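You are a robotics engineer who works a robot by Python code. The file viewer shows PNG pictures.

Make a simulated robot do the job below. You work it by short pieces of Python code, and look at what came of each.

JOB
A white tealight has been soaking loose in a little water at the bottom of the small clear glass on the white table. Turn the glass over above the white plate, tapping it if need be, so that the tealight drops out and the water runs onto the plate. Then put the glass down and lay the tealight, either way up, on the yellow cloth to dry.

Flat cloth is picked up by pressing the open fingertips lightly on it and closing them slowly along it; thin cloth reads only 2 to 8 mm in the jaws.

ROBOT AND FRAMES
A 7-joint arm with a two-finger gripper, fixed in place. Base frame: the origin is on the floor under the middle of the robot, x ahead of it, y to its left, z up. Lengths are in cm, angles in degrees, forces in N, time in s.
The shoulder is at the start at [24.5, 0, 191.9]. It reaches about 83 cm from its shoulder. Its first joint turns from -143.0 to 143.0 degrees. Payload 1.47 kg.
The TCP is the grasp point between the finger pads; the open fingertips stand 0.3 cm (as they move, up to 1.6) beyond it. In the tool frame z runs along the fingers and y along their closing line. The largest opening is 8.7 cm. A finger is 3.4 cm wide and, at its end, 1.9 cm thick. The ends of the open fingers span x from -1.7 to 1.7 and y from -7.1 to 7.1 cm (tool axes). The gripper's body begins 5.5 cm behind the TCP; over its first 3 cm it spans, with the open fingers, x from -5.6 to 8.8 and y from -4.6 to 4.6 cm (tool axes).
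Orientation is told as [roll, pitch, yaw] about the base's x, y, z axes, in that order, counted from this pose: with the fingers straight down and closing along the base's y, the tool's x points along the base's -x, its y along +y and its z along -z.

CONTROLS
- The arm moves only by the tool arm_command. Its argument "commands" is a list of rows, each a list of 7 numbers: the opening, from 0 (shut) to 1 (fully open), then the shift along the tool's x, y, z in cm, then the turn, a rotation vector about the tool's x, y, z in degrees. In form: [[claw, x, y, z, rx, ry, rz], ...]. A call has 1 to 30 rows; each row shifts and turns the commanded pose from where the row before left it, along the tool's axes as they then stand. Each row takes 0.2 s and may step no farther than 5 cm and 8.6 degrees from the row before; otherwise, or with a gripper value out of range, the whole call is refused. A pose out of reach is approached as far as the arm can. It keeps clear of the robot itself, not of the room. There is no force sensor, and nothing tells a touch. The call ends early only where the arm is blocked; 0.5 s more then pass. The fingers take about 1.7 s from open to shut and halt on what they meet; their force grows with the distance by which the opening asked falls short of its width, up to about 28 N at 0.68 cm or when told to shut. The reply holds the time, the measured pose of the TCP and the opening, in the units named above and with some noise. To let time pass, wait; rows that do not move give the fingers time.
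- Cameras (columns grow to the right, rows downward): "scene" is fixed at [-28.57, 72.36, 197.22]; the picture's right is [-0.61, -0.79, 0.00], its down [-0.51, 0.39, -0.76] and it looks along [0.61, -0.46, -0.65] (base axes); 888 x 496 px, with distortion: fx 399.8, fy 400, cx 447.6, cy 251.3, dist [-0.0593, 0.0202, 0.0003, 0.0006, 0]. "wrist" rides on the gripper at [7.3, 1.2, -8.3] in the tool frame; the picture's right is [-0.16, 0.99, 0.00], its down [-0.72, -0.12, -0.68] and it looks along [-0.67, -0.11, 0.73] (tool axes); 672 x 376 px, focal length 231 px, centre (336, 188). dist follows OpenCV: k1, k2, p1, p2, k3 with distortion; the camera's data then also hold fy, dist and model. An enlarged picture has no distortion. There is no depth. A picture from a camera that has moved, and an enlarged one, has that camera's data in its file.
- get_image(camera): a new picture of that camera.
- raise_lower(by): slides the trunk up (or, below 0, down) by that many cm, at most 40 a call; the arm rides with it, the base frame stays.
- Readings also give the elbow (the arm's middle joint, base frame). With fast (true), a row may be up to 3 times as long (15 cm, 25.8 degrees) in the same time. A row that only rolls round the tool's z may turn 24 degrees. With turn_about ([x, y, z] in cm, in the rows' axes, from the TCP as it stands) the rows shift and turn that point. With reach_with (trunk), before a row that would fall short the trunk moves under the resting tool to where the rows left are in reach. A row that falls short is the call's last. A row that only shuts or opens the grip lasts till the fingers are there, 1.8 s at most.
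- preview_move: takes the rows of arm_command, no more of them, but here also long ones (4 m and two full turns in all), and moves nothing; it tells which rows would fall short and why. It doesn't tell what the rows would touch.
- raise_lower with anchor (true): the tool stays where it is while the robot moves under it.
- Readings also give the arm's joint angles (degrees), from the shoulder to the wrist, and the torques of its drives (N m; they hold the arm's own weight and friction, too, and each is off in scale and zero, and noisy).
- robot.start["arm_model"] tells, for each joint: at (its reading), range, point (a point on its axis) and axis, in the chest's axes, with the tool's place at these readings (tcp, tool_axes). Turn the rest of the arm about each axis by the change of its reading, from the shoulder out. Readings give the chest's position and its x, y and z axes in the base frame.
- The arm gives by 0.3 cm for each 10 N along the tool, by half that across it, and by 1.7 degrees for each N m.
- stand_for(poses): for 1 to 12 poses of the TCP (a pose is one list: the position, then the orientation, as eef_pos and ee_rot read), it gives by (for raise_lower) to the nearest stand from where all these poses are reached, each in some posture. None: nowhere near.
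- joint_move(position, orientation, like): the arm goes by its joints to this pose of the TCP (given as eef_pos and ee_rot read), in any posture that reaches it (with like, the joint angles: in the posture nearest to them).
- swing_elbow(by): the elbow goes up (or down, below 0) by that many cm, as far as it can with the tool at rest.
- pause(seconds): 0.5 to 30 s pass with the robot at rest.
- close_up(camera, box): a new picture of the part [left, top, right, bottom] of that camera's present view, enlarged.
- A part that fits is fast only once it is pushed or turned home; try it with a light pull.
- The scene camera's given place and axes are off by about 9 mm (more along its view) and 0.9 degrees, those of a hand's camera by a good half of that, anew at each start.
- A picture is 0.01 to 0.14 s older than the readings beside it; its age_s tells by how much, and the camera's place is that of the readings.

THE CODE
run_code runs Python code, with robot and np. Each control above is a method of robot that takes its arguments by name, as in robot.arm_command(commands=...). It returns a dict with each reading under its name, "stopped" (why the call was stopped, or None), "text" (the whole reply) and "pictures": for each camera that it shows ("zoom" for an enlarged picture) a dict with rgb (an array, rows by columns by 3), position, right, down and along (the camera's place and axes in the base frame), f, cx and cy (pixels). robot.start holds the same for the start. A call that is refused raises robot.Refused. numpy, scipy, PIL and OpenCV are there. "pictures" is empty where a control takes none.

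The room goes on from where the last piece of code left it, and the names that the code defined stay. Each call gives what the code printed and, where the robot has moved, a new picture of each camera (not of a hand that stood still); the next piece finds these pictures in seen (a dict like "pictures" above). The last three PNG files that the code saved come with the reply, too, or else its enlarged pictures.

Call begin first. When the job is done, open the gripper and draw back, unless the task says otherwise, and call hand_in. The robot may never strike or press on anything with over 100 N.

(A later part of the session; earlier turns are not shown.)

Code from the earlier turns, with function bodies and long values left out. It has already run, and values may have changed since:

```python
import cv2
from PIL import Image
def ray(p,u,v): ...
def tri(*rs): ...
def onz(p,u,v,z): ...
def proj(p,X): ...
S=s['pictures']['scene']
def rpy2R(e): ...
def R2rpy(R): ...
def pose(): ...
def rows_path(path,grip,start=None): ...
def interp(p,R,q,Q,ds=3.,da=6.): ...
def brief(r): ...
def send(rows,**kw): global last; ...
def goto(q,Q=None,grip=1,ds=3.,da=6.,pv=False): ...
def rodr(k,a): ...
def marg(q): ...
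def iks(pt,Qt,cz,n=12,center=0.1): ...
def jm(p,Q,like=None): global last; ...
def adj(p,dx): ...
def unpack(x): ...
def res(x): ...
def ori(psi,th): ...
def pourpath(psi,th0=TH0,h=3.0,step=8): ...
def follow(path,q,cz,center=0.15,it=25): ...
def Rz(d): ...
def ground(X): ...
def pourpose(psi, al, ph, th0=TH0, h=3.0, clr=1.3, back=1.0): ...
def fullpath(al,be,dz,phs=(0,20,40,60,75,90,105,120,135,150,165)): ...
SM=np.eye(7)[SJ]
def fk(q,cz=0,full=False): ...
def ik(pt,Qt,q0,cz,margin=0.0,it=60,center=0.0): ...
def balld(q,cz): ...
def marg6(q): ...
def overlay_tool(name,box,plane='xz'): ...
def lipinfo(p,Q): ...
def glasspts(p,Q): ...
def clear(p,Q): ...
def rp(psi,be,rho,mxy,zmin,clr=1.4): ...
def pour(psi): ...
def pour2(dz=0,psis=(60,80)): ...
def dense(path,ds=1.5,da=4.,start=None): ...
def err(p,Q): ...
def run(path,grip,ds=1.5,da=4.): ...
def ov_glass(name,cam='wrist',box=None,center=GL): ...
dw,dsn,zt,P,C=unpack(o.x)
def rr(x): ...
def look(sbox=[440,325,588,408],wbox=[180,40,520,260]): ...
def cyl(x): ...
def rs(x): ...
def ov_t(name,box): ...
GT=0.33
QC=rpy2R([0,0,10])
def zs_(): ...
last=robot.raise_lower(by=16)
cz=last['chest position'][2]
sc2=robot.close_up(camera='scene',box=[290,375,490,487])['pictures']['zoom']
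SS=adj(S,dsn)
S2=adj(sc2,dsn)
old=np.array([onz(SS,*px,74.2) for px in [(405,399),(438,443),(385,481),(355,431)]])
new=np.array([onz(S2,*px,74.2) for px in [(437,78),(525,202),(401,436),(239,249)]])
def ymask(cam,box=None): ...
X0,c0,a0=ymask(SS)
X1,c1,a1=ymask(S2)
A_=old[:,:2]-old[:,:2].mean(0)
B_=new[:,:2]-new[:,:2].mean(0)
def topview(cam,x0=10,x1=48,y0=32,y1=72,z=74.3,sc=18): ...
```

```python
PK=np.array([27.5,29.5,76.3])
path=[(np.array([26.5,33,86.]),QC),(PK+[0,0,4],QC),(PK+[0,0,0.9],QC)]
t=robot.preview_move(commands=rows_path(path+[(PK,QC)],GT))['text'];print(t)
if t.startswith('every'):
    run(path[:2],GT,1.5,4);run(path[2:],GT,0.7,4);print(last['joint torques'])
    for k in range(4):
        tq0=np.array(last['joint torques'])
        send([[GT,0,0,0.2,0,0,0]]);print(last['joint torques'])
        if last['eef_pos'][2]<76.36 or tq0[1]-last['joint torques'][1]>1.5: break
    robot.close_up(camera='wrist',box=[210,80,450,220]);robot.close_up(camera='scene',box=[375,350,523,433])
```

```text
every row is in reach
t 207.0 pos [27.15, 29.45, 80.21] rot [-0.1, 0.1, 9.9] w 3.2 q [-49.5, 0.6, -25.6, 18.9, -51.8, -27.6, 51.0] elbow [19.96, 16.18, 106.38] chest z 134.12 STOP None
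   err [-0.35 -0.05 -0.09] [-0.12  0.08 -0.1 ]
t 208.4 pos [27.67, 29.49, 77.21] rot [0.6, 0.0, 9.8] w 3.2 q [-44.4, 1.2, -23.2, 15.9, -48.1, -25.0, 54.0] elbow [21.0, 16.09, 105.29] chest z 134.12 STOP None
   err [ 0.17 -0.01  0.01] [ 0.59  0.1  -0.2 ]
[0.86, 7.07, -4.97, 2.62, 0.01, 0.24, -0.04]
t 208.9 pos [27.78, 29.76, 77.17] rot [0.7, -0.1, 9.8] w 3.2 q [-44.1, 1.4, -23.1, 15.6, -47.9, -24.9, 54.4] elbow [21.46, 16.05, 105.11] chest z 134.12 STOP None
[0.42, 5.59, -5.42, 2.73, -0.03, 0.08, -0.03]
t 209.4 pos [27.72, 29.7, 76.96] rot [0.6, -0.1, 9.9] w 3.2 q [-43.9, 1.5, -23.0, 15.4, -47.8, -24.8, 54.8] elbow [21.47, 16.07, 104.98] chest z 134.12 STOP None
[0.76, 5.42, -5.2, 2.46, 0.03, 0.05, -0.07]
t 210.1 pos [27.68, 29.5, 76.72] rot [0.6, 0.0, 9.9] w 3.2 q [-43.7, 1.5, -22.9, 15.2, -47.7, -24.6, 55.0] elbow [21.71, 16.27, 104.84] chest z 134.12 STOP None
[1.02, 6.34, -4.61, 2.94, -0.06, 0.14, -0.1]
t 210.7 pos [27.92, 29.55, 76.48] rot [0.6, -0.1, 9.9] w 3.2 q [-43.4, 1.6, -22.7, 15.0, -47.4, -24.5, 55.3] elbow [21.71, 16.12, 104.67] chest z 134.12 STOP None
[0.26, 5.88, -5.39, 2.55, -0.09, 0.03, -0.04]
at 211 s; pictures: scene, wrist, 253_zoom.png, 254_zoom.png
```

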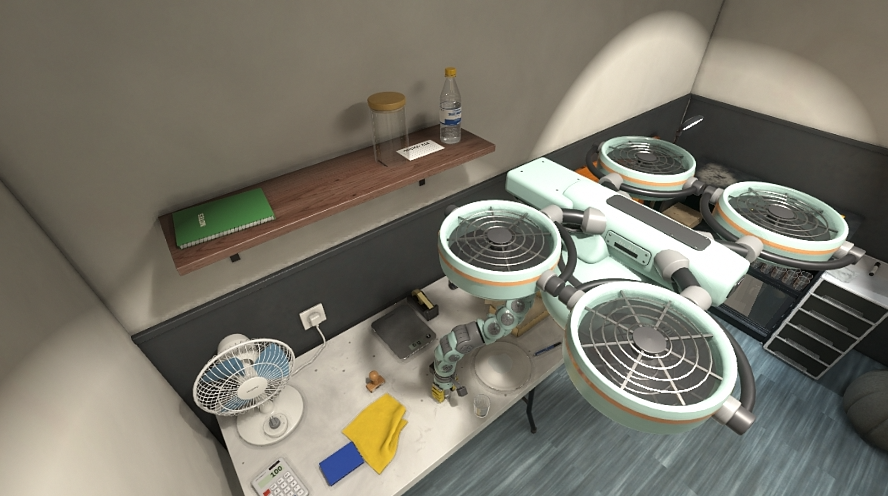

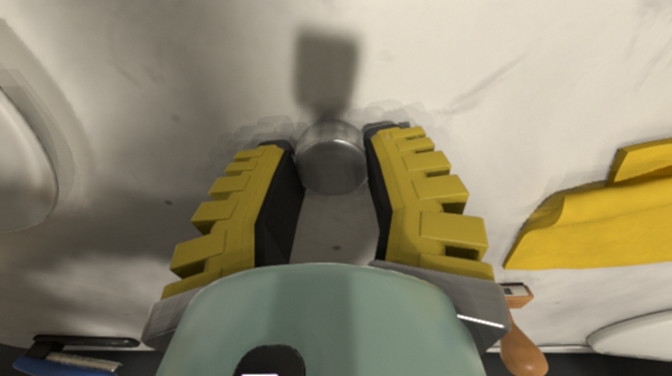

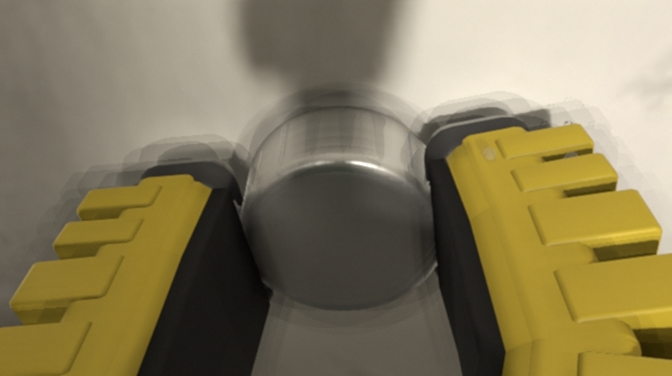

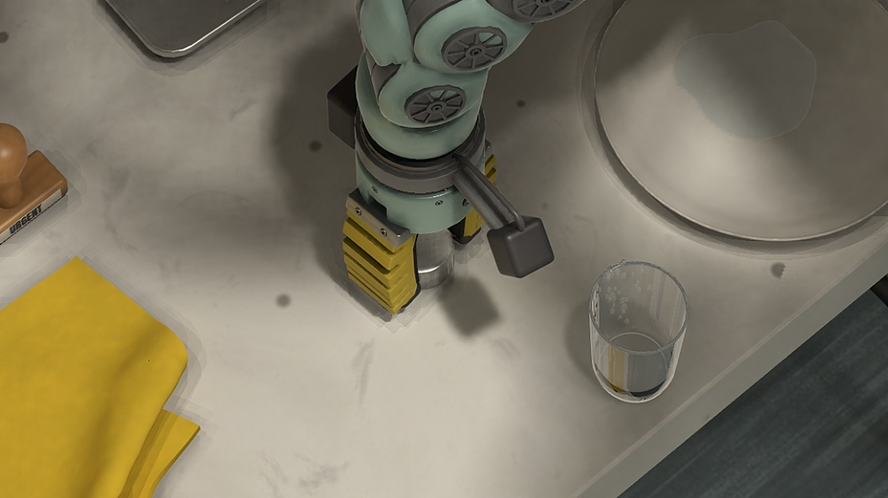

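```python
for k in range(6):
    send([[GT,0,0,0.1,0,0,0]]);print(last['joint torques'])
    tq=last['joint torques']
    if tq[1]<4.6 or tq[3]<1.7: break
robot.close_up(camera='wrist',box=[210,80,450,220]);
```

```text
t 211.2 pos [27.91, 29.56, 76.44] rot [0.6, -0.1, 9.9] w 3.22 q [-43.3, 1.6, -22.7, 14.9, -47.4, -24.4, 55.5] elbow [21.6, 15.95, 104.79] chest z 134.13 STOP None
[0.27, 5.05, -4.2, 2.56, -0.22, 0.31, -0.02]
t 211.4 pos [27.91, 29.56, 76.43] rot [0.6, -0.1, 9.9] w 3.27 q [-43.3, 1.6, -22.7, 14.9, -47.4, -24.4, 55.6] elbow [21.6, 15.95, 104.79] chest z 134.13 STOP None
[0.3, 5.4, -4.13, 1.74, -0.17, 0.44, -0.01]
t 211.8 pos [27.77, 29.67, 76.4] rot [0.3, -0.1, 9.8] w 3.32 q [-43.3, 1.7, -22.6, 14.7, -47.5, -24.3, 56.1] elbow [22.09, 16.32, 104.81] chest z 134.13 STOP None
[0.65, 4.52, -4.98, 1.26, 0.09, 0.84, -0.09]
at 212 s; pictures: scene, wrist, 259_zoom.png
```

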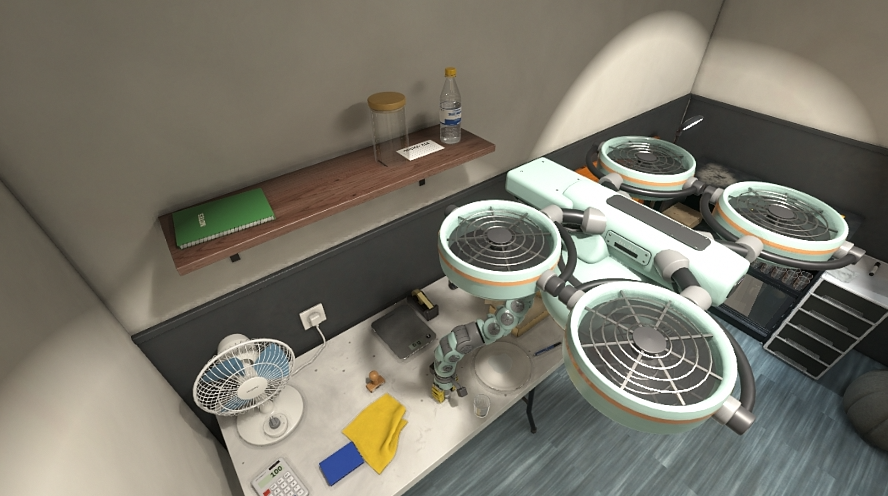

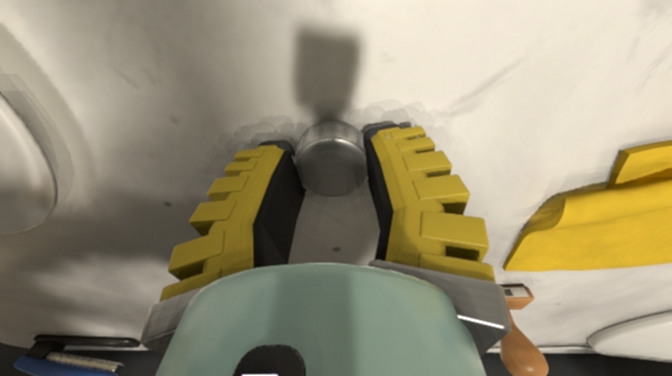

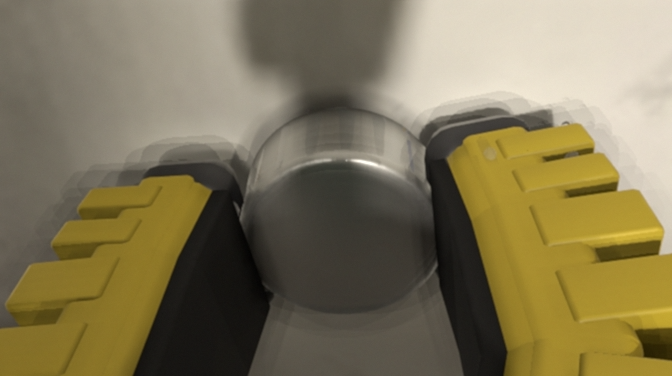

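```python
send([[g,0,0,0,0,0,0] for g in (0.38,0.43,0.5,0.56,0.56)])
tk0=robot.close_up(camera='wrist',box=[210,80,450,220])['pictures']['zoom']
send([[0.56,0,0,-1,0,0,0]]*4)
last=robot.raise_lower(by=4);brief(last)
tk1=robot.close_up(camera='wrist',box=[260,40,400,120])['pictures']['zoom']
robot.close_up(camera='scene',box=[375,350,523,433]);
```

```text
t 213.1 pos [27.59, 29.6, 76.24] rot [0.3, -0.2, 9.8] w 5.01 q [-43.2, 1.8, -22.5, 14.5, -47.5, -24.2, 56.5] elbow [21.61, 15.94, 104.7] chest z 134.12 STOP None
t 214.3 pos [27.75, 29.63, 80.06] rot [0.4, 0.0, 9.7] w 5.01 q [-48.9, 0.6, -25.4, 18.9, -51.2, -27.5, 50.3] elbow [19.72, 16.05, 106.49] chest z 134.12 STOP None
t 215.4 pos [27.57, 29.7, 84.16] rot [0.3, -0.1, 9.7] w 5.01 q [-49.0, 0.7, -25.3, 18.9, -51.0, -27.5, 50.6] elbow [19.9, 16.17, 110.4] chest z 138.01 STOP None
at 215 s; pictures: scene, wrist, 262_zoom.png, 265_zoom.png, 266_zoom.png
```

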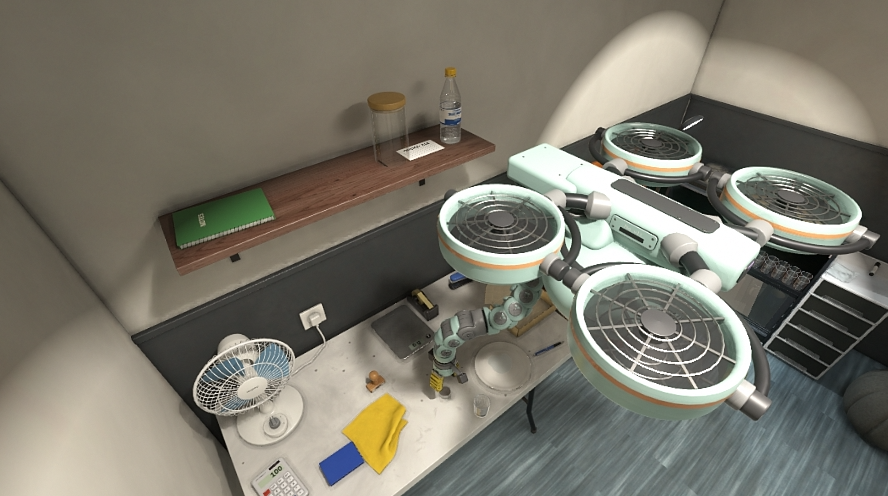

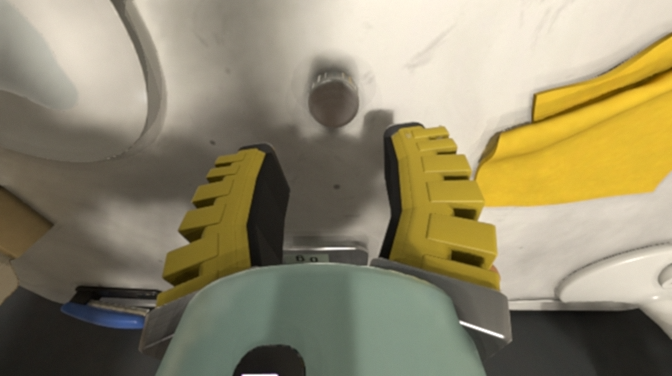

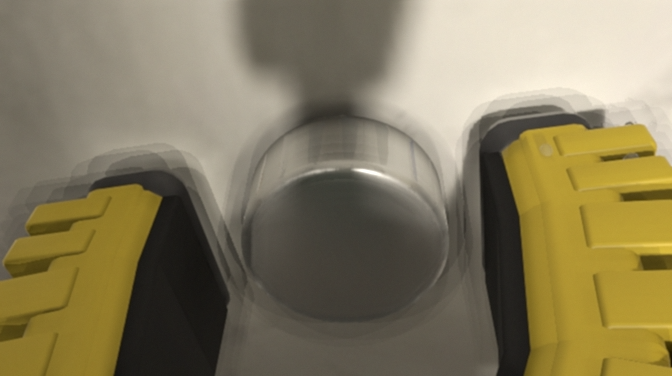

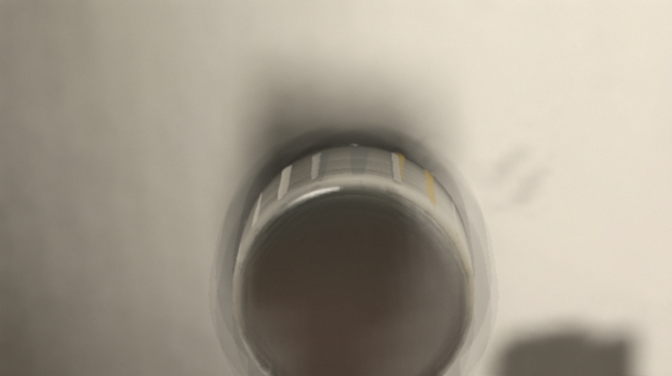

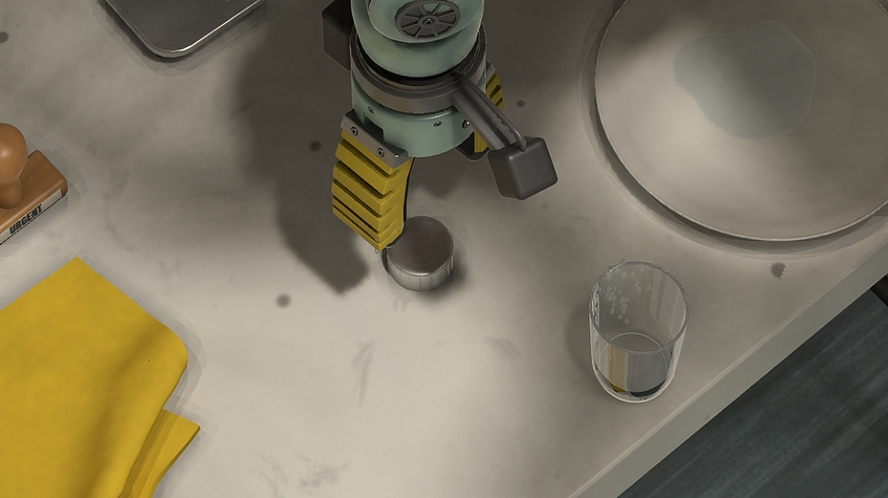

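```python
cz=last['chest position'][2]
Q1=rpy2R([0,0,85])
path=[(np.array([27,38,cz-52.]),Q1)]
t=robot.preview_move(commands=rows_path(path,1))['text'];print(t)
run(path,1,2,6)
last=robot.raise_lower(by=-4);brief(last)
f1=robot.close_up(camera='wrist',box=[180,70,500,250])['pictures']['zoom'];Image.fromarray(f1['rgb']).save('f1.png')
cz=last['chest position'][2]
path=[(np.array([23,45,cz-44.]),rpy2R([0,0,25]))]
t=robot.preview_move(commands=rows_path(path,1))['text'];print(t)
run(path,1,2,6)
last=robot.raise_lower(by=-8);brief(last)
f2=robot.close_up(camera='wrist',box=[220,40,560,230])['pictures']['zoom'];Image.fromarray(f2['rgb']).save('f2.png')
```

```text
every row is in reach
t 218.4 pos [26.97, 38.05, 85.95] rot [-0.1, 0.4, 85.4] w 8.67 q [-44.8, 11.1, -23.9, 7.4, -39.4, -25.9, 0.5] elbow [25.71, 23.18, 113.58] chest z 138.01 STOP None
   err [-0.03  0.05 -0.06] [-0.41 -0.07  0.4 ]
t 219.5 pos [27.04, 38.0, 82.03] rot [-0.1, 0.2, 85.3] w 8.67 q [-44.4, 10.9, -24.2, 7.6, -40.0, -26.0, 0.3] elbow [25.79, 23.03, 109.33] chest z 134.17 STOP None
every row is in reach
t 222.1 pos [23.13, 44.89, 90.04] rot [0.3, -0.2, 24.9] w 8.67 q [-66.3, 19.1, -16.7, 6.3, -17.5, -29.0, 71.3] elbow [24.8, 29.09, 115.53] chest z 134.18 STOP None
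   err [ 0.13 -0.11 -0.13] [ 0.36 -0.05 -0.1 ]
t 223.6 pos [23.06, 44.98, 82.11] rot [0.2, -0.2, 25.1] w 8.67 q [-66.0, 19.1, -17.0, 6.3, -17.7, -29.0, 71.3] elbow [24.92, 29.06, 107.12] chest z 126.06 STOP None
at 224 s; pictures: scene, wrist, f1.png, f2.png
```

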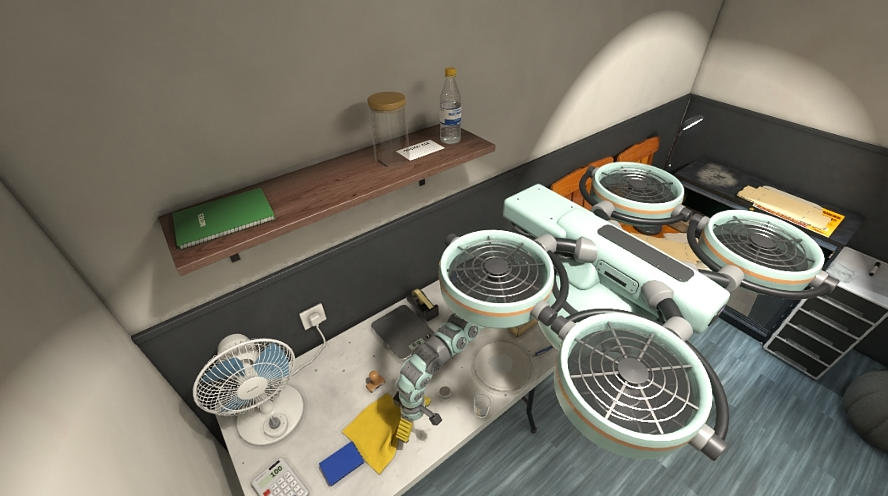

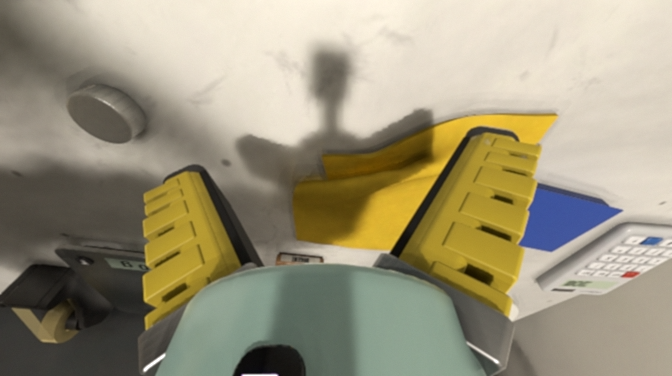

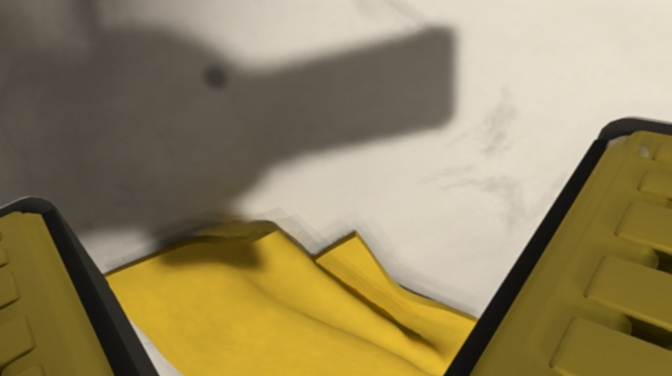

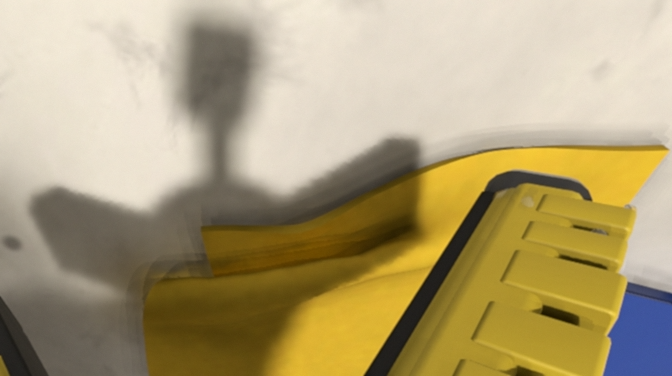

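```python
F1=adj(f1,dw);F2=adj(f2,dw)
print('corner',tri(ray(F1,356,234),ray(F2,202,228)))
print('fold end',tri(ray(F1,272,223),ray(F2,150,283)))
print('spot',tri(ray(F1,215,76),ray(F2,12,243)))
print('edge',[onz(F2,*uv,74.3)[:2] for uv in [(202,228),(290,225),(350,203),(420,172)]])
print('fold edge',[onz(F2,*uv,75.0)[:2] for uv in [(210,277),(290,268),(350,255),(410,238)]])
QD=rpy2R([0,0,22])
def tq(): return np.array(last['joint torques'])
def force(t0,t1):
    q=np.array(last['joint angles']);p,Q,pts,axs=fk(q,0,True)
    J=(np.cross(axs,p-pts).T@SM)/100
    return J[2]
cz=last['chest position'][2]
path=[(np.array([20.5,44,cz-41.5]),QD)]
print(robot.preview_move(commands=rows_path(path,0))['text'])
run(path,0.0,1.5,4);send([[0,0,0,0,0,0,0]]*3)
last=robot.raise_lower(by=-(last['eef_pos'][2]-77.2));brief(last)
print(force(0,0))
robot.close_up(camera='wrist',box=[200,60,500,230]);
```

```text
corner (array([27.22, 45.16, 74.45]), [np.float64(0.11105875370046123), np.float64(0.11105875370046271)])
fold end (array([30.55, 43.51, 74.78]), [np.float64(0.04424493914371701), np.float64(0.04424493914372208)])
spot (array([30.63, 37.24, 73.99]), [np.float64(0.06047124994880055), np.float64(0.06047124994880146)])
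edge [array([27.21, 45.12]), array([26.04, 48.63]), array([24.36, 50.57]), array([22.37, 52.51])]
fold edge [array([29.19, 45.99]), array([27.71, 49.21]), array([26.33, 51.39]), array([24.84, 53.34])]
every row is in reach
t 225.2 pos [20.65, 43.93, 84.63] rot [0.3, 0.1, 21.7] w 0.02 q [-67.5, 16.7, -19.7, 10.9, -24.3, -33.2, 73.6] elbow [22.22, 27.55, 106.81] chest z 126.06 STOP None
   err [ 0.15 -0.07  0.07] [ 0.24  0.2  -0.3 ]
t 225.8 pos [20.65, 43.93, 84.62] rot [0.3, 0.1, 21.7] w 0.02 q [-67.5, 16.7, -19.7, 10.9, -24.3, -33.2, 73.6] elbow [22.07, 27.67, 106.91] chest z 126.06 STOP None
t 227.3 pos [20.62, 43.97, 77.23] rot [0.3, 0.0, 21.7] w 0.02 q [-67.3, 16.8, -19.7, 10.6, -24.1, -32.9, 74.0] elbow [22.25, 27.6, 99.79] chest z 119.0 STOP None
[ 0.    1.12 -0.25  0.85  0.    0.1   0.  ]
at 227 s; pictures: scene, wrist, 281_zoom.png
```

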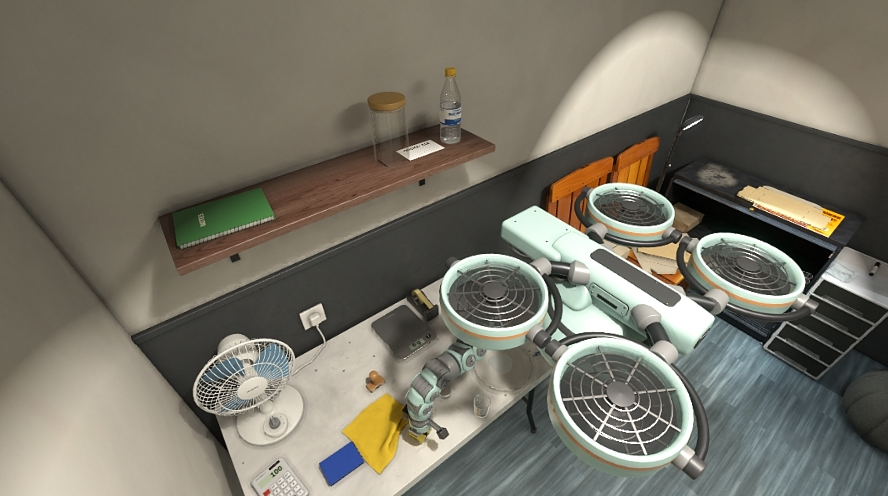

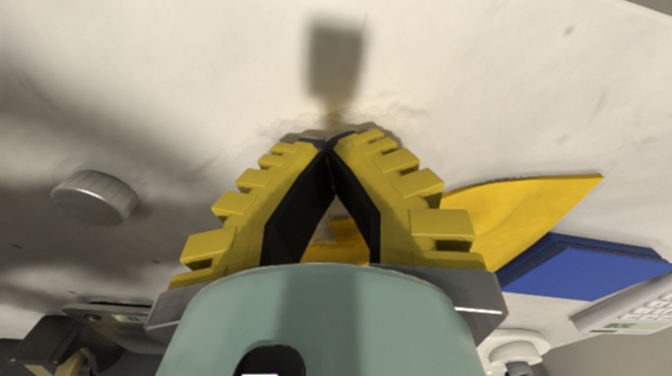

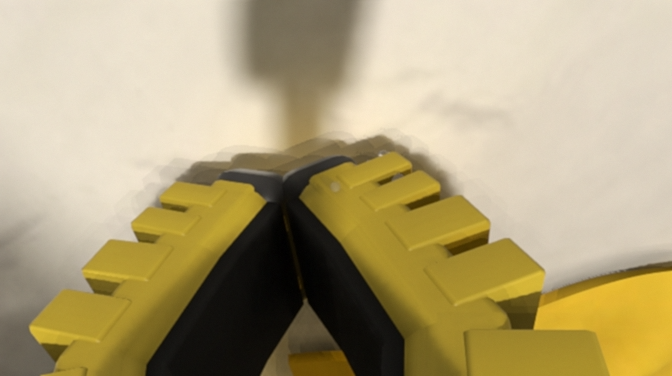

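```python
run([(np.array([20.6,44,76.0]),QD)],0.0,0.4,3)
base=[tq()]
for k in range(12):
    last=robot.arm_command(commands=[[0,0,0,0.12,0,0,0]])
    print(last['eef_pos'],last['grip_width'],last['joint torques'])
    b0=np.mean(base,0);d=tq()-b0
    if d[1]+d[3]<-3.2: break
    if k<2: base.append(tq())
robot.close_up(camera='wrist',box=[200,60,500,230])
send([[0,0,0,-1.5,0,0,0]]);
```

```text
t 228.5 pos [20.52, 44.13, 75.87] rot [0.0, 0.4, 22.1] w 0.02 q [-67.0, 17.5, -18.9, 8.8, -21.5, -31.3, 75.3] elbow [22.65, 28.25, 99.74] chest z 119.0 STOP None
   err [-0.08  0.13 -0.13] [-0.15  0.37  0.1 ]
[20.53, 44.07, 75.77] 0.02 [0.02, 10.73, -3.53, 3.55, -0.07, 0.0, -0.02]
[20.62, 44.02, 75.77] 0.02 [0.3, 10.77, -3.54, 3.59, -0.02, 0.03, -0.02]
[20.52, 44.03, 75.62] 0.02 [0.05, 10.85, -3.34, 3.57, -0.04, 0.09, -0.03]
[20.47, 44.04, 75.61] 0.02 [0.18, 10.75, -3.67, 3.35, -0.06, 0.02, -0.04]
[20.72, 43.92, 75.34] 0.02 [0.24, 8.87, -2.47, 2.38, -0.24, 0.57, -0.04]
[20.72, 43.92, 75.33] 0.02 [0.09, 7.2, -1.03, 0.89, -0.13, 1.24, -0.02]
t 232.0 pos [20.69, 44.18, 76.61] rot [0.0, 0.4, 22.1] w 0.02 q [-66.7, 17.4, -19.4, 9.4, -22.3, -32.0, 74.6] elbow [22.6, 28.3, 99.79] chest z 119.0 STOP None
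at 232 s; pictures: scene, wrist, 290_zoom.png
```

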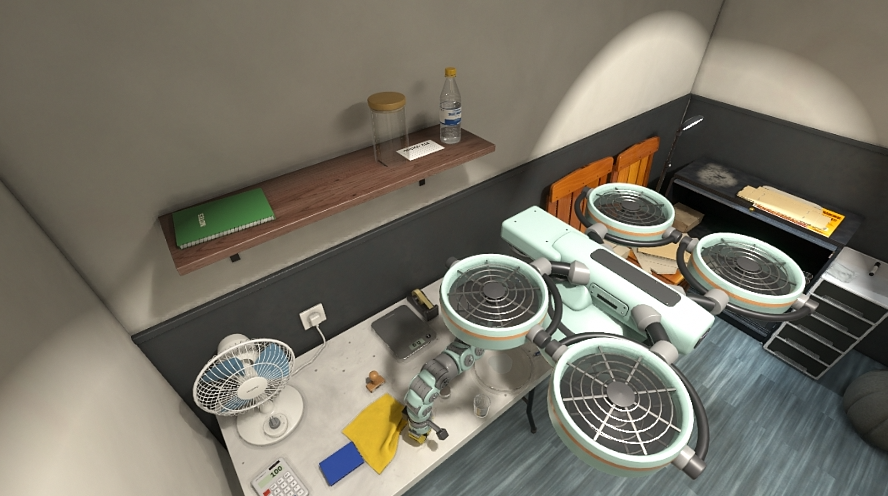

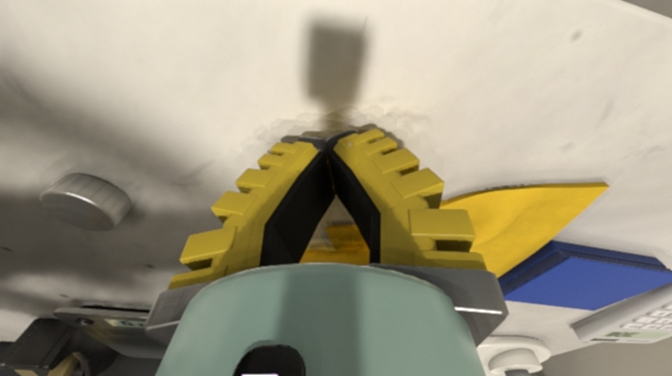

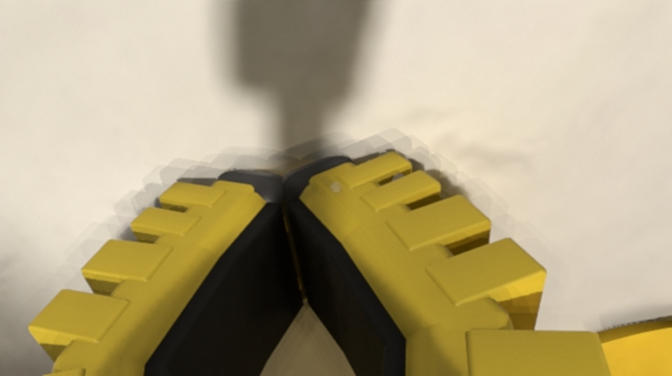

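```python
QD=rpy2R([0,0,19])
PF=np.array([26.4,47.2,0])
last=robot.raise_lower(by=-1.5,anchor=True);brief(last)
path=[(np.array([21,44.3,77.6]),QD),(PF+[0,0,77.3],QD)]
print(robot.preview_move(commands=rows_path(path+[(PF+[0,0,75.5],QD),(np.array([15.6,43.8,75.5]),QD)],0))['text'])
run(path,0.0,1.0,3)
def ov_tip(name,box=[200,60,500,230]):
    z=robot.close_up(camera='wrist',box=box)['pictures']['zoom'];zc=adj(z,dw);im=np.ascontiguousarray(z['rgb']).copy()
    p,R=pose();L=p[2]-74.35
    X=p+np.array([[1.7,1.9,L],[1.7,-1.9,L],[-1.7,-1.9,L],[-1.7,1.9,L]])@R.T
    cv2.polylines(im,[proj(zc,X).round().astype(np.int32)],True,(255,0,0),1)
    Image.fromarray(im).save(name)
ov_tip('o1.png')
sv=robot.close_up(camera='scene',box=[325,385,473,468])['pictures']['zoom'];Image.fromarray(sv['rgb']).save('o2.png')
```

```text
t 232.9 pos [20.53, 44.06, 76.74] rot [0.0, 0.4, 22.1] w 0.02 q [-67.3, 17.0, -20.0, 11.0, -23.8, -33.8, 73.3] elbow [22.35, 27.84, 98.75] chest z 117.28 STOP None
every row is in reach
t 235.1 pos [26.4, 47.12, 77.35] rot [-0.3, -0.1, 19.1] w 0.02 q [-66.5, 23.4, -14.0, 3.6, -9.2, -29.0, 74.6] elbow [27.53, 31.71, 102.5] chest z 117.29 STOP None
   err [ 0.   -0.08  0.05] [-0.25 -0.19  0.1 ]
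at 235 s; pictures: scene, wrist, o1.png, o2.png
```

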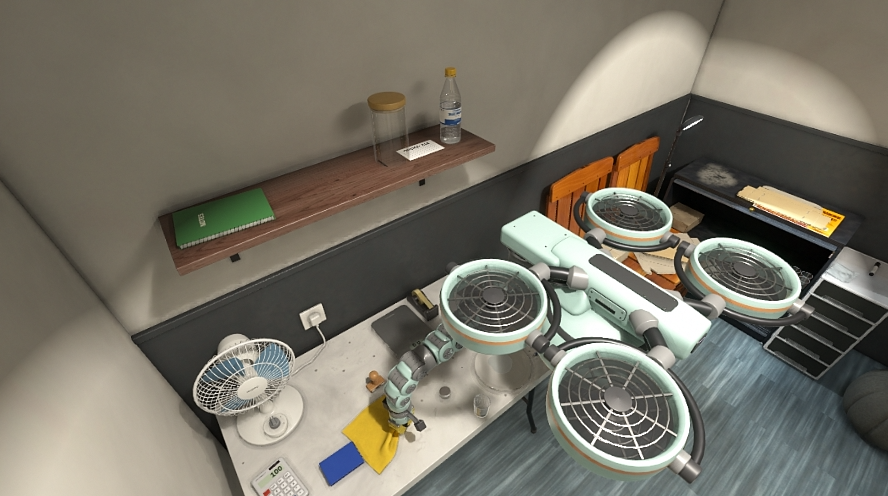

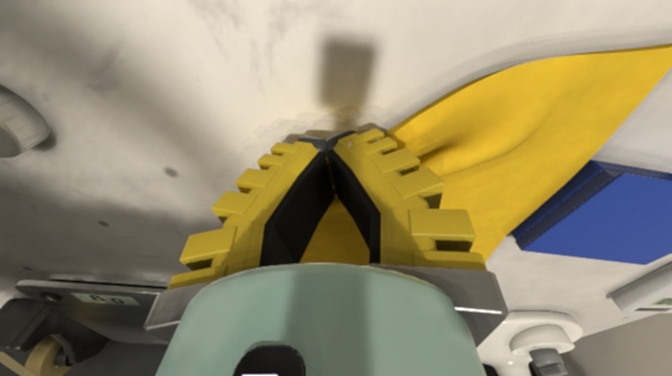

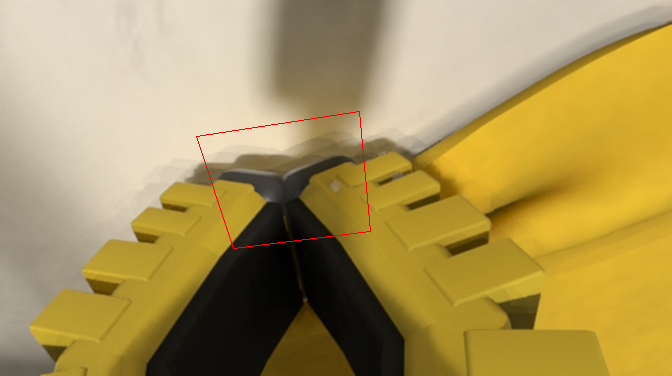

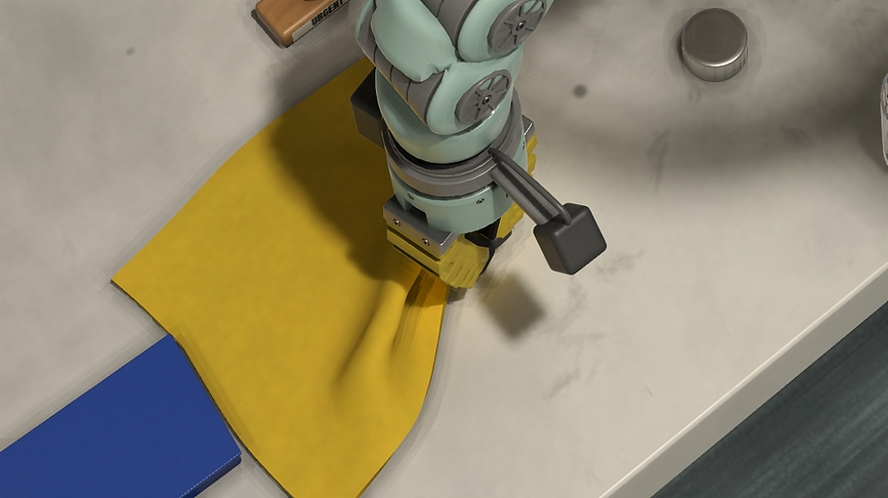

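```python
def press(g=0.0,z0=76.15,zmin=75.55,th=2.2,step=0.12):
    global last
    p,R=pose()
    last=robot.arm_command(commands=rows_path(interp(p,R,np.r_[p[:2],z0],R,0.5),g))
    b0=tq();print(last['eef_pos'],last['joint torques'])
    for k in range(8):
        last=robot.arm_command(commands=[[g,0,0,step,0,0,0]])
        d=tq()-b0;print(last['eef_pos'],last['joint torques'],round(d[1]+d[3],1))
        if d[1]+d[3]<-th or last['eef_pos'][2]<zmin: break
def drag(dxy,g=0.0,ds=0.8,lift=2.0):
    global last
    p,R=pose();n=int(np.ceil(np.linalg.norm(dxy)/ds));v=R.T@np.r_[dxy,0]/n
    last=robot.arm_command(commands=[[g,*map(float,v),0,0,0]]*n);print('dragged',last['eef_pos'],last['joint torques'],last['stopped'])
    send([[g,0,0,-lift/2,0,0,0]]*2)
press()
drag(np.array([-3.8,-1.2]),lift=3)
sv=robot.close_up(camera='scene',box=[325,385,473,468])['pictures']['zoom']
```

```text
[26.45, 47.27, 76.09] [0.73, 12.43, -1.32, 3.66, -0.16, 0.09, -0.04]
[26.34, 47.18, 75.99] [0.73, 13.66, -1.09, 3.02, -0.21, 0.12, -0.03] 0.6
[26.22, 47.2, 75.89] [0.3, 12.78, -1.43, 3.33, -0.12, 0.09, -0.04] 0.0
[26.25, 47.09, 75.8] [0.51, 11.8, -1.44, 2.42, -0.12, -0.13, -0.04] -1.9
[26.43, 47.2, 75.7] [0.03, 10.96, -0.77, 2.72, -0.08, 0.23, -0.07] -2.4
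dragged [22.7, 46.1, 75.76] [0.05, 8.88, -1.34, 1.42, -0.03, -0.26, -0.03] None
t 241.2 pos [22.44, 46.04, 78.86] rot [-0.3, 0.1, 19.1] w 0.02 q [-63.4, 20.8, -20.0, 7.4, -17.6, -32.6, 78.6] elbow [24.69, 30.01, 101.76] chest z 117.29 STOP None
at 241 s; pictures: scene, wrist, 306_zoom.png
```

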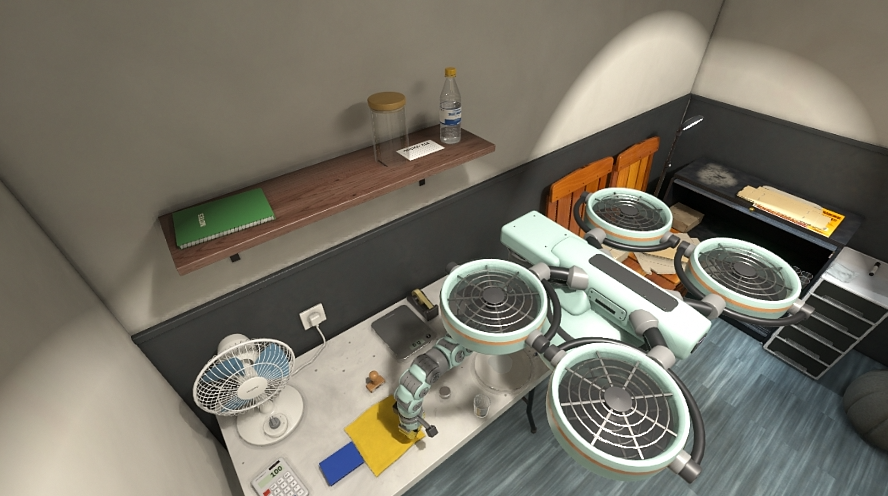

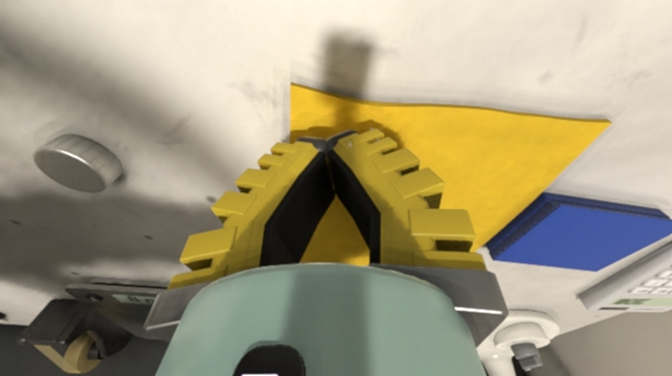

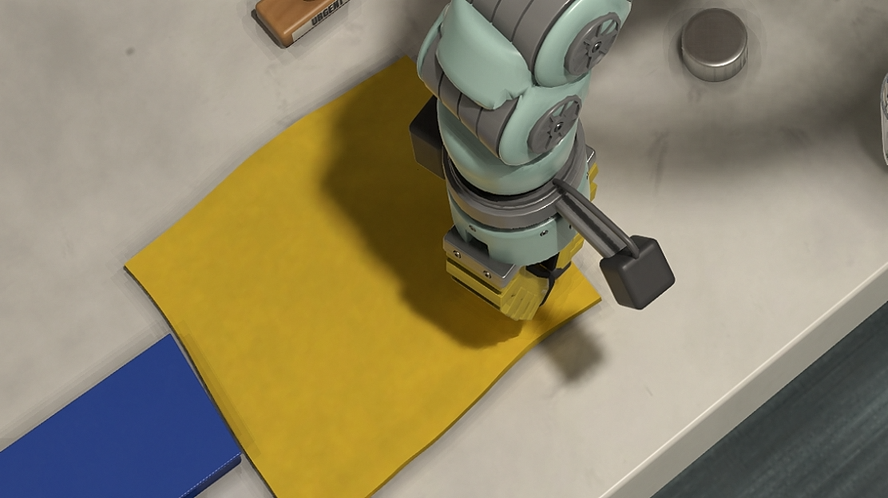

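```python
sc3=robot.close_up(camera='scene',box=[290,375,490,487])['pictures']['zoom'];S3=adj(sc3,dsn);SV=adj(sv,dsn)
print(old[:,:2]);print([onz(SV,*px,74.3)[:2] for px in [(406,55),(601,298),(125,266)]])
Image.fromarray(topview(S3)).save('top.png')
```

```text
[[34.47 41.36]
 [15.98 41.65]
 [16.66 60.26]
 [35.06 59.87]]
[array([38.64, 43.92]), array([20.22, 43.31]), array([37.58, 62.39])]
at 241 s; pictures: top.png
```

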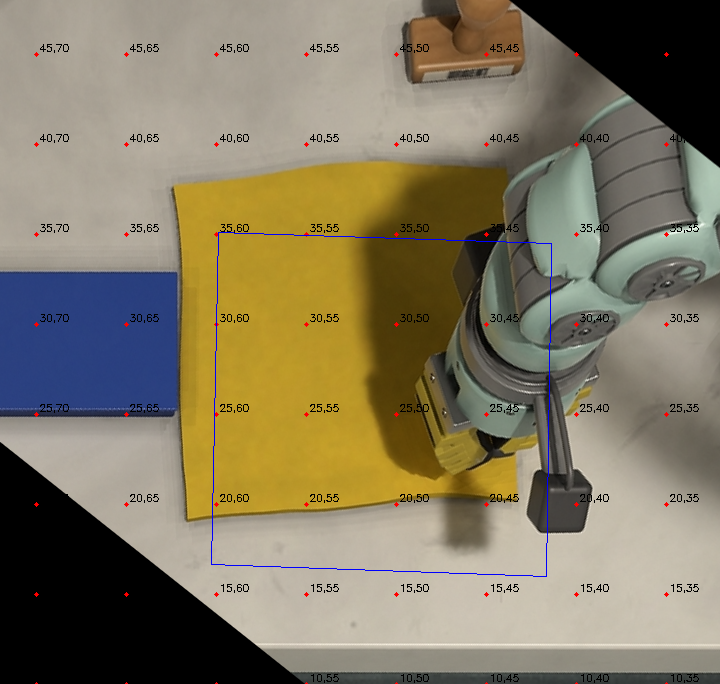

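```python
QD=rpy2R([0,0,19])
P_=np.array([22.6,47.3,0])
t=robot.preview_move(commands=rows_path([(P_+[0,0,77],QD),(P_+[0,0,75.5],QD),(P_+[-2.7,-1.6,75.5],QD)],0))['text'];print(t)
if t.startswith('every'):
    run([(P_+[0,0,77],QD)],0,1,3)
    press(z0=76.1,th=1.8,zmin=75.72)
    drag(np.array([-2.5,-1.5]),lift=3)
    sc3=robot.close_up(camera='scene',box=[290,375,490,487])['pictures']['zoom'];S3=adj(sc3,dsn)
    Image.fromarray(topview(S3)).save('top.png')
```

```text
every row is in reach
t 242.8 pos [22.82, 47.29, 76.71] rot [0.0, -0.5, 18.9] w 0.02 q [-72.1, 24.4, -13.2, 1.7, -7.9, -27.2, 79.7] elbow [24.86, 32.23, 103.43] chest z 117.29 STOP None
   err [ 0.22 -0.01 -0.29] [ 0.16 -0.47 -0.1 ]
[22.76, 47.42, 76.0] [0.37, 12.78, -1.27, 3.54, -0.17, 0.07, 0.0]
[22.88, 47.42, 75.9] [0.34, 12.61, -1.06, 3.05, -0.13, 0.07, -0.02] -0.7
[22.65, 47.43, 75.87] [0.47, 11.9, -1.66, 3.19, -0.07, 0.12, -0.03] -1.2
[22.89, 47.36, 75.67] [0.27, 9.85, -1.07, 1.92, -0.03, 0.48, -0.07] -4.6
dragged [20.4, 45.72, 75.92] [0.19, 10.46, -1.99, 2.68, -0.1, -0.12, 0.0] None
t 247.4 pos [20.2, 45.75, 78.83] rot [-0.1, -0.4, 19.0] w 0.02 q [-58.5, 24.0, -24.3, 2.3, -13.8, -29.0, 87.4] elbow [24.56, 30.46, 104.53] chest z 117.03 STOP None
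at 247 s; pictures: scene, wrist, top.png
```

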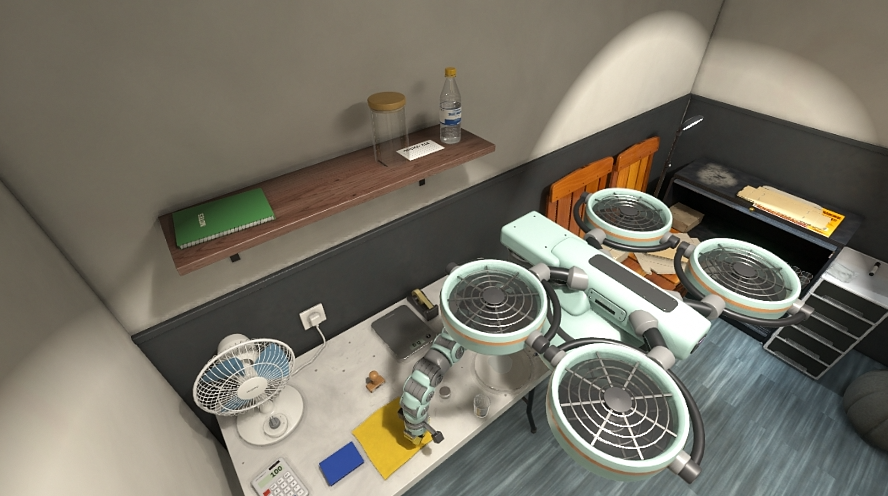

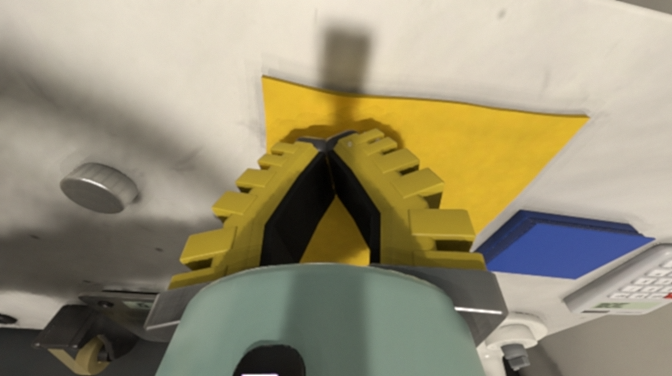

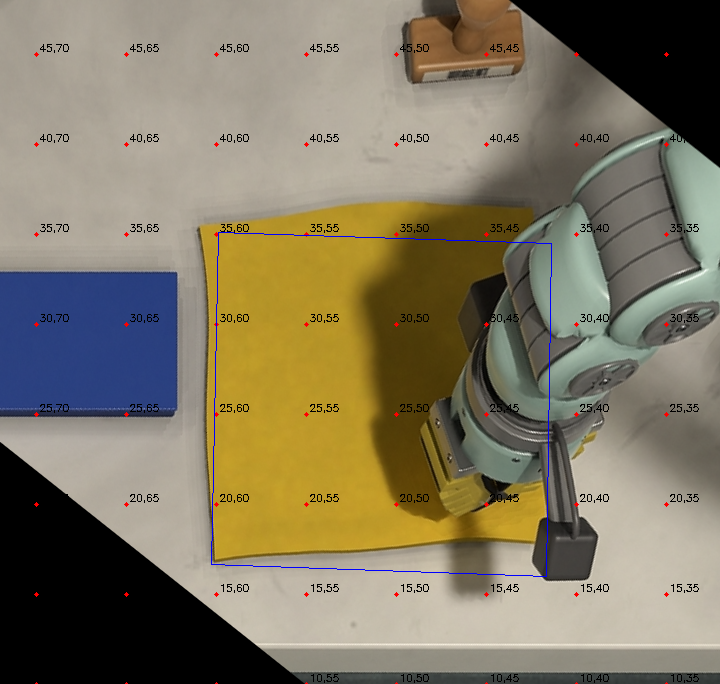

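```python
last=robot.raise_lower(by=17);brief(last)
OP=0.57
path=[(np.array([24,39,88.]),QC),(np.array([27.8,29.7,81.5]),QC),(np.array([27.8,29.7,79.5]),QC)]
t=robot.preview_move(commands=rows_path(path+[(np.array([27.8,29.7,76.]),QC)],OP))['text'];print(t)
run(path,OP,1.5,4)
tk2=robot.close_up(camera='wrist',box=[230,70,430,190])['pictures']['zoom']
sc4=robot.close_up(camera='scene',box=[290,375,490,487])['pictures']['zoom']
X2,c2,a2=ymask(adj(sc4,dsn));print(c0,c2,a0,a2)
```

```text
t 250.4 pos [20.16, 45.73, 95.79] rot [0.0, -0.4, 19.1] w 0.02 q [-58.7, 24.0, -24.1, 2.3, -13.9, -29.0, 87.2] elbow [24.55, 30.68, 121.13] chest z 134.14 STOP None
every row is in reach
t 254.5 pos [27.87, 29.87, 79.77] rot [-0.1, 0.2, 9.8] w 5.12 q [-36.9, 25.7, -30.1, -16.1, -30.2, -7.4, 114.8] elbow [30.91, 25.66, 115.98] chest z 134.07 STOP None
   err [0.07 0.17 0.27] [-0.13  0.18 -0.2 ]
[26.01 50.8 ] [26.92 51.14] 335.41848362773817 352.3632122383169
at 254 s; pictures: scene, wrist, 322_zoom.png, 323_zoom.png
```

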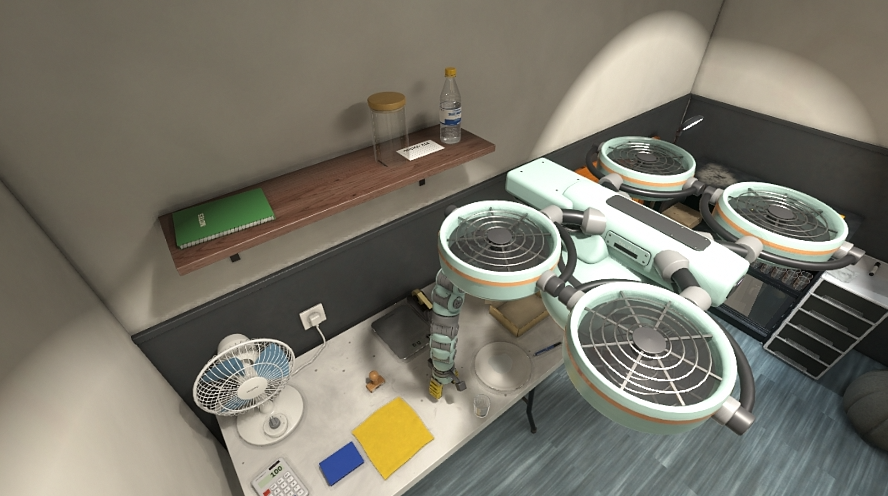

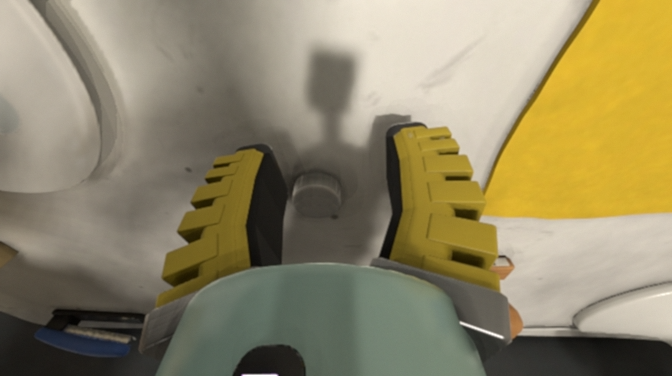

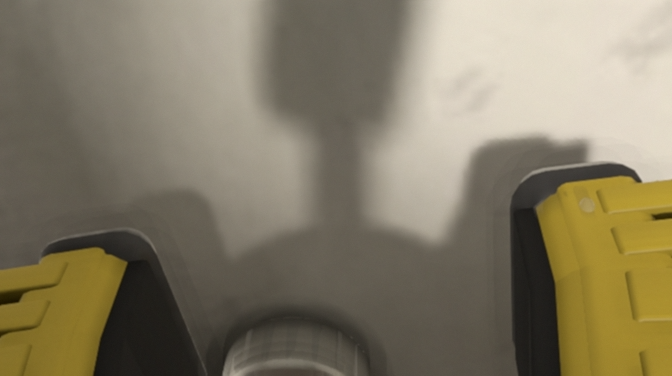

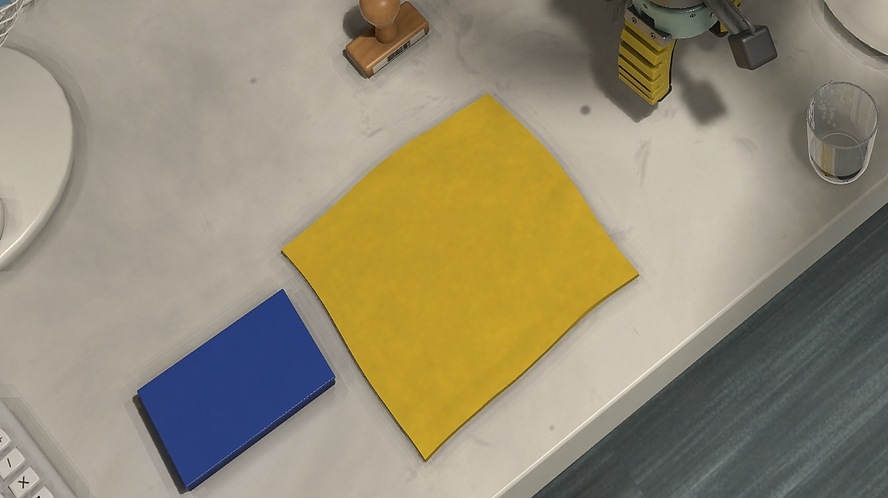

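```python
def tl_pics():
    return robot.close_up(camera='wrist',box=[250,155,390,235])['pictures']['zoom']
ta=tl_pics()
last=robot.pause(seconds=3);brief(last)
tb=tl_pics()
print(onz(adj(seen['wrist'],dw),317,200,75.6))
robot.close_up(camera='scene',box=[375,340,523,423]);
```

```text
t 257.5 pos [27.85, 29.9, 79.78] rot [-0.1, 0.2, 9.8] w 5.12 q [-36.9, 25.7, -30.1, -16.1, -30.2, -7.3, 114.9] elbow [30.91, 25.66, 115.98] chest z 134.07 STOP None
[33.73 28.63 75.6 ]
at 257 s; pictures: scene, wrist, 325_zoom.png, 327_zoom.png, 328_zoom.png
```

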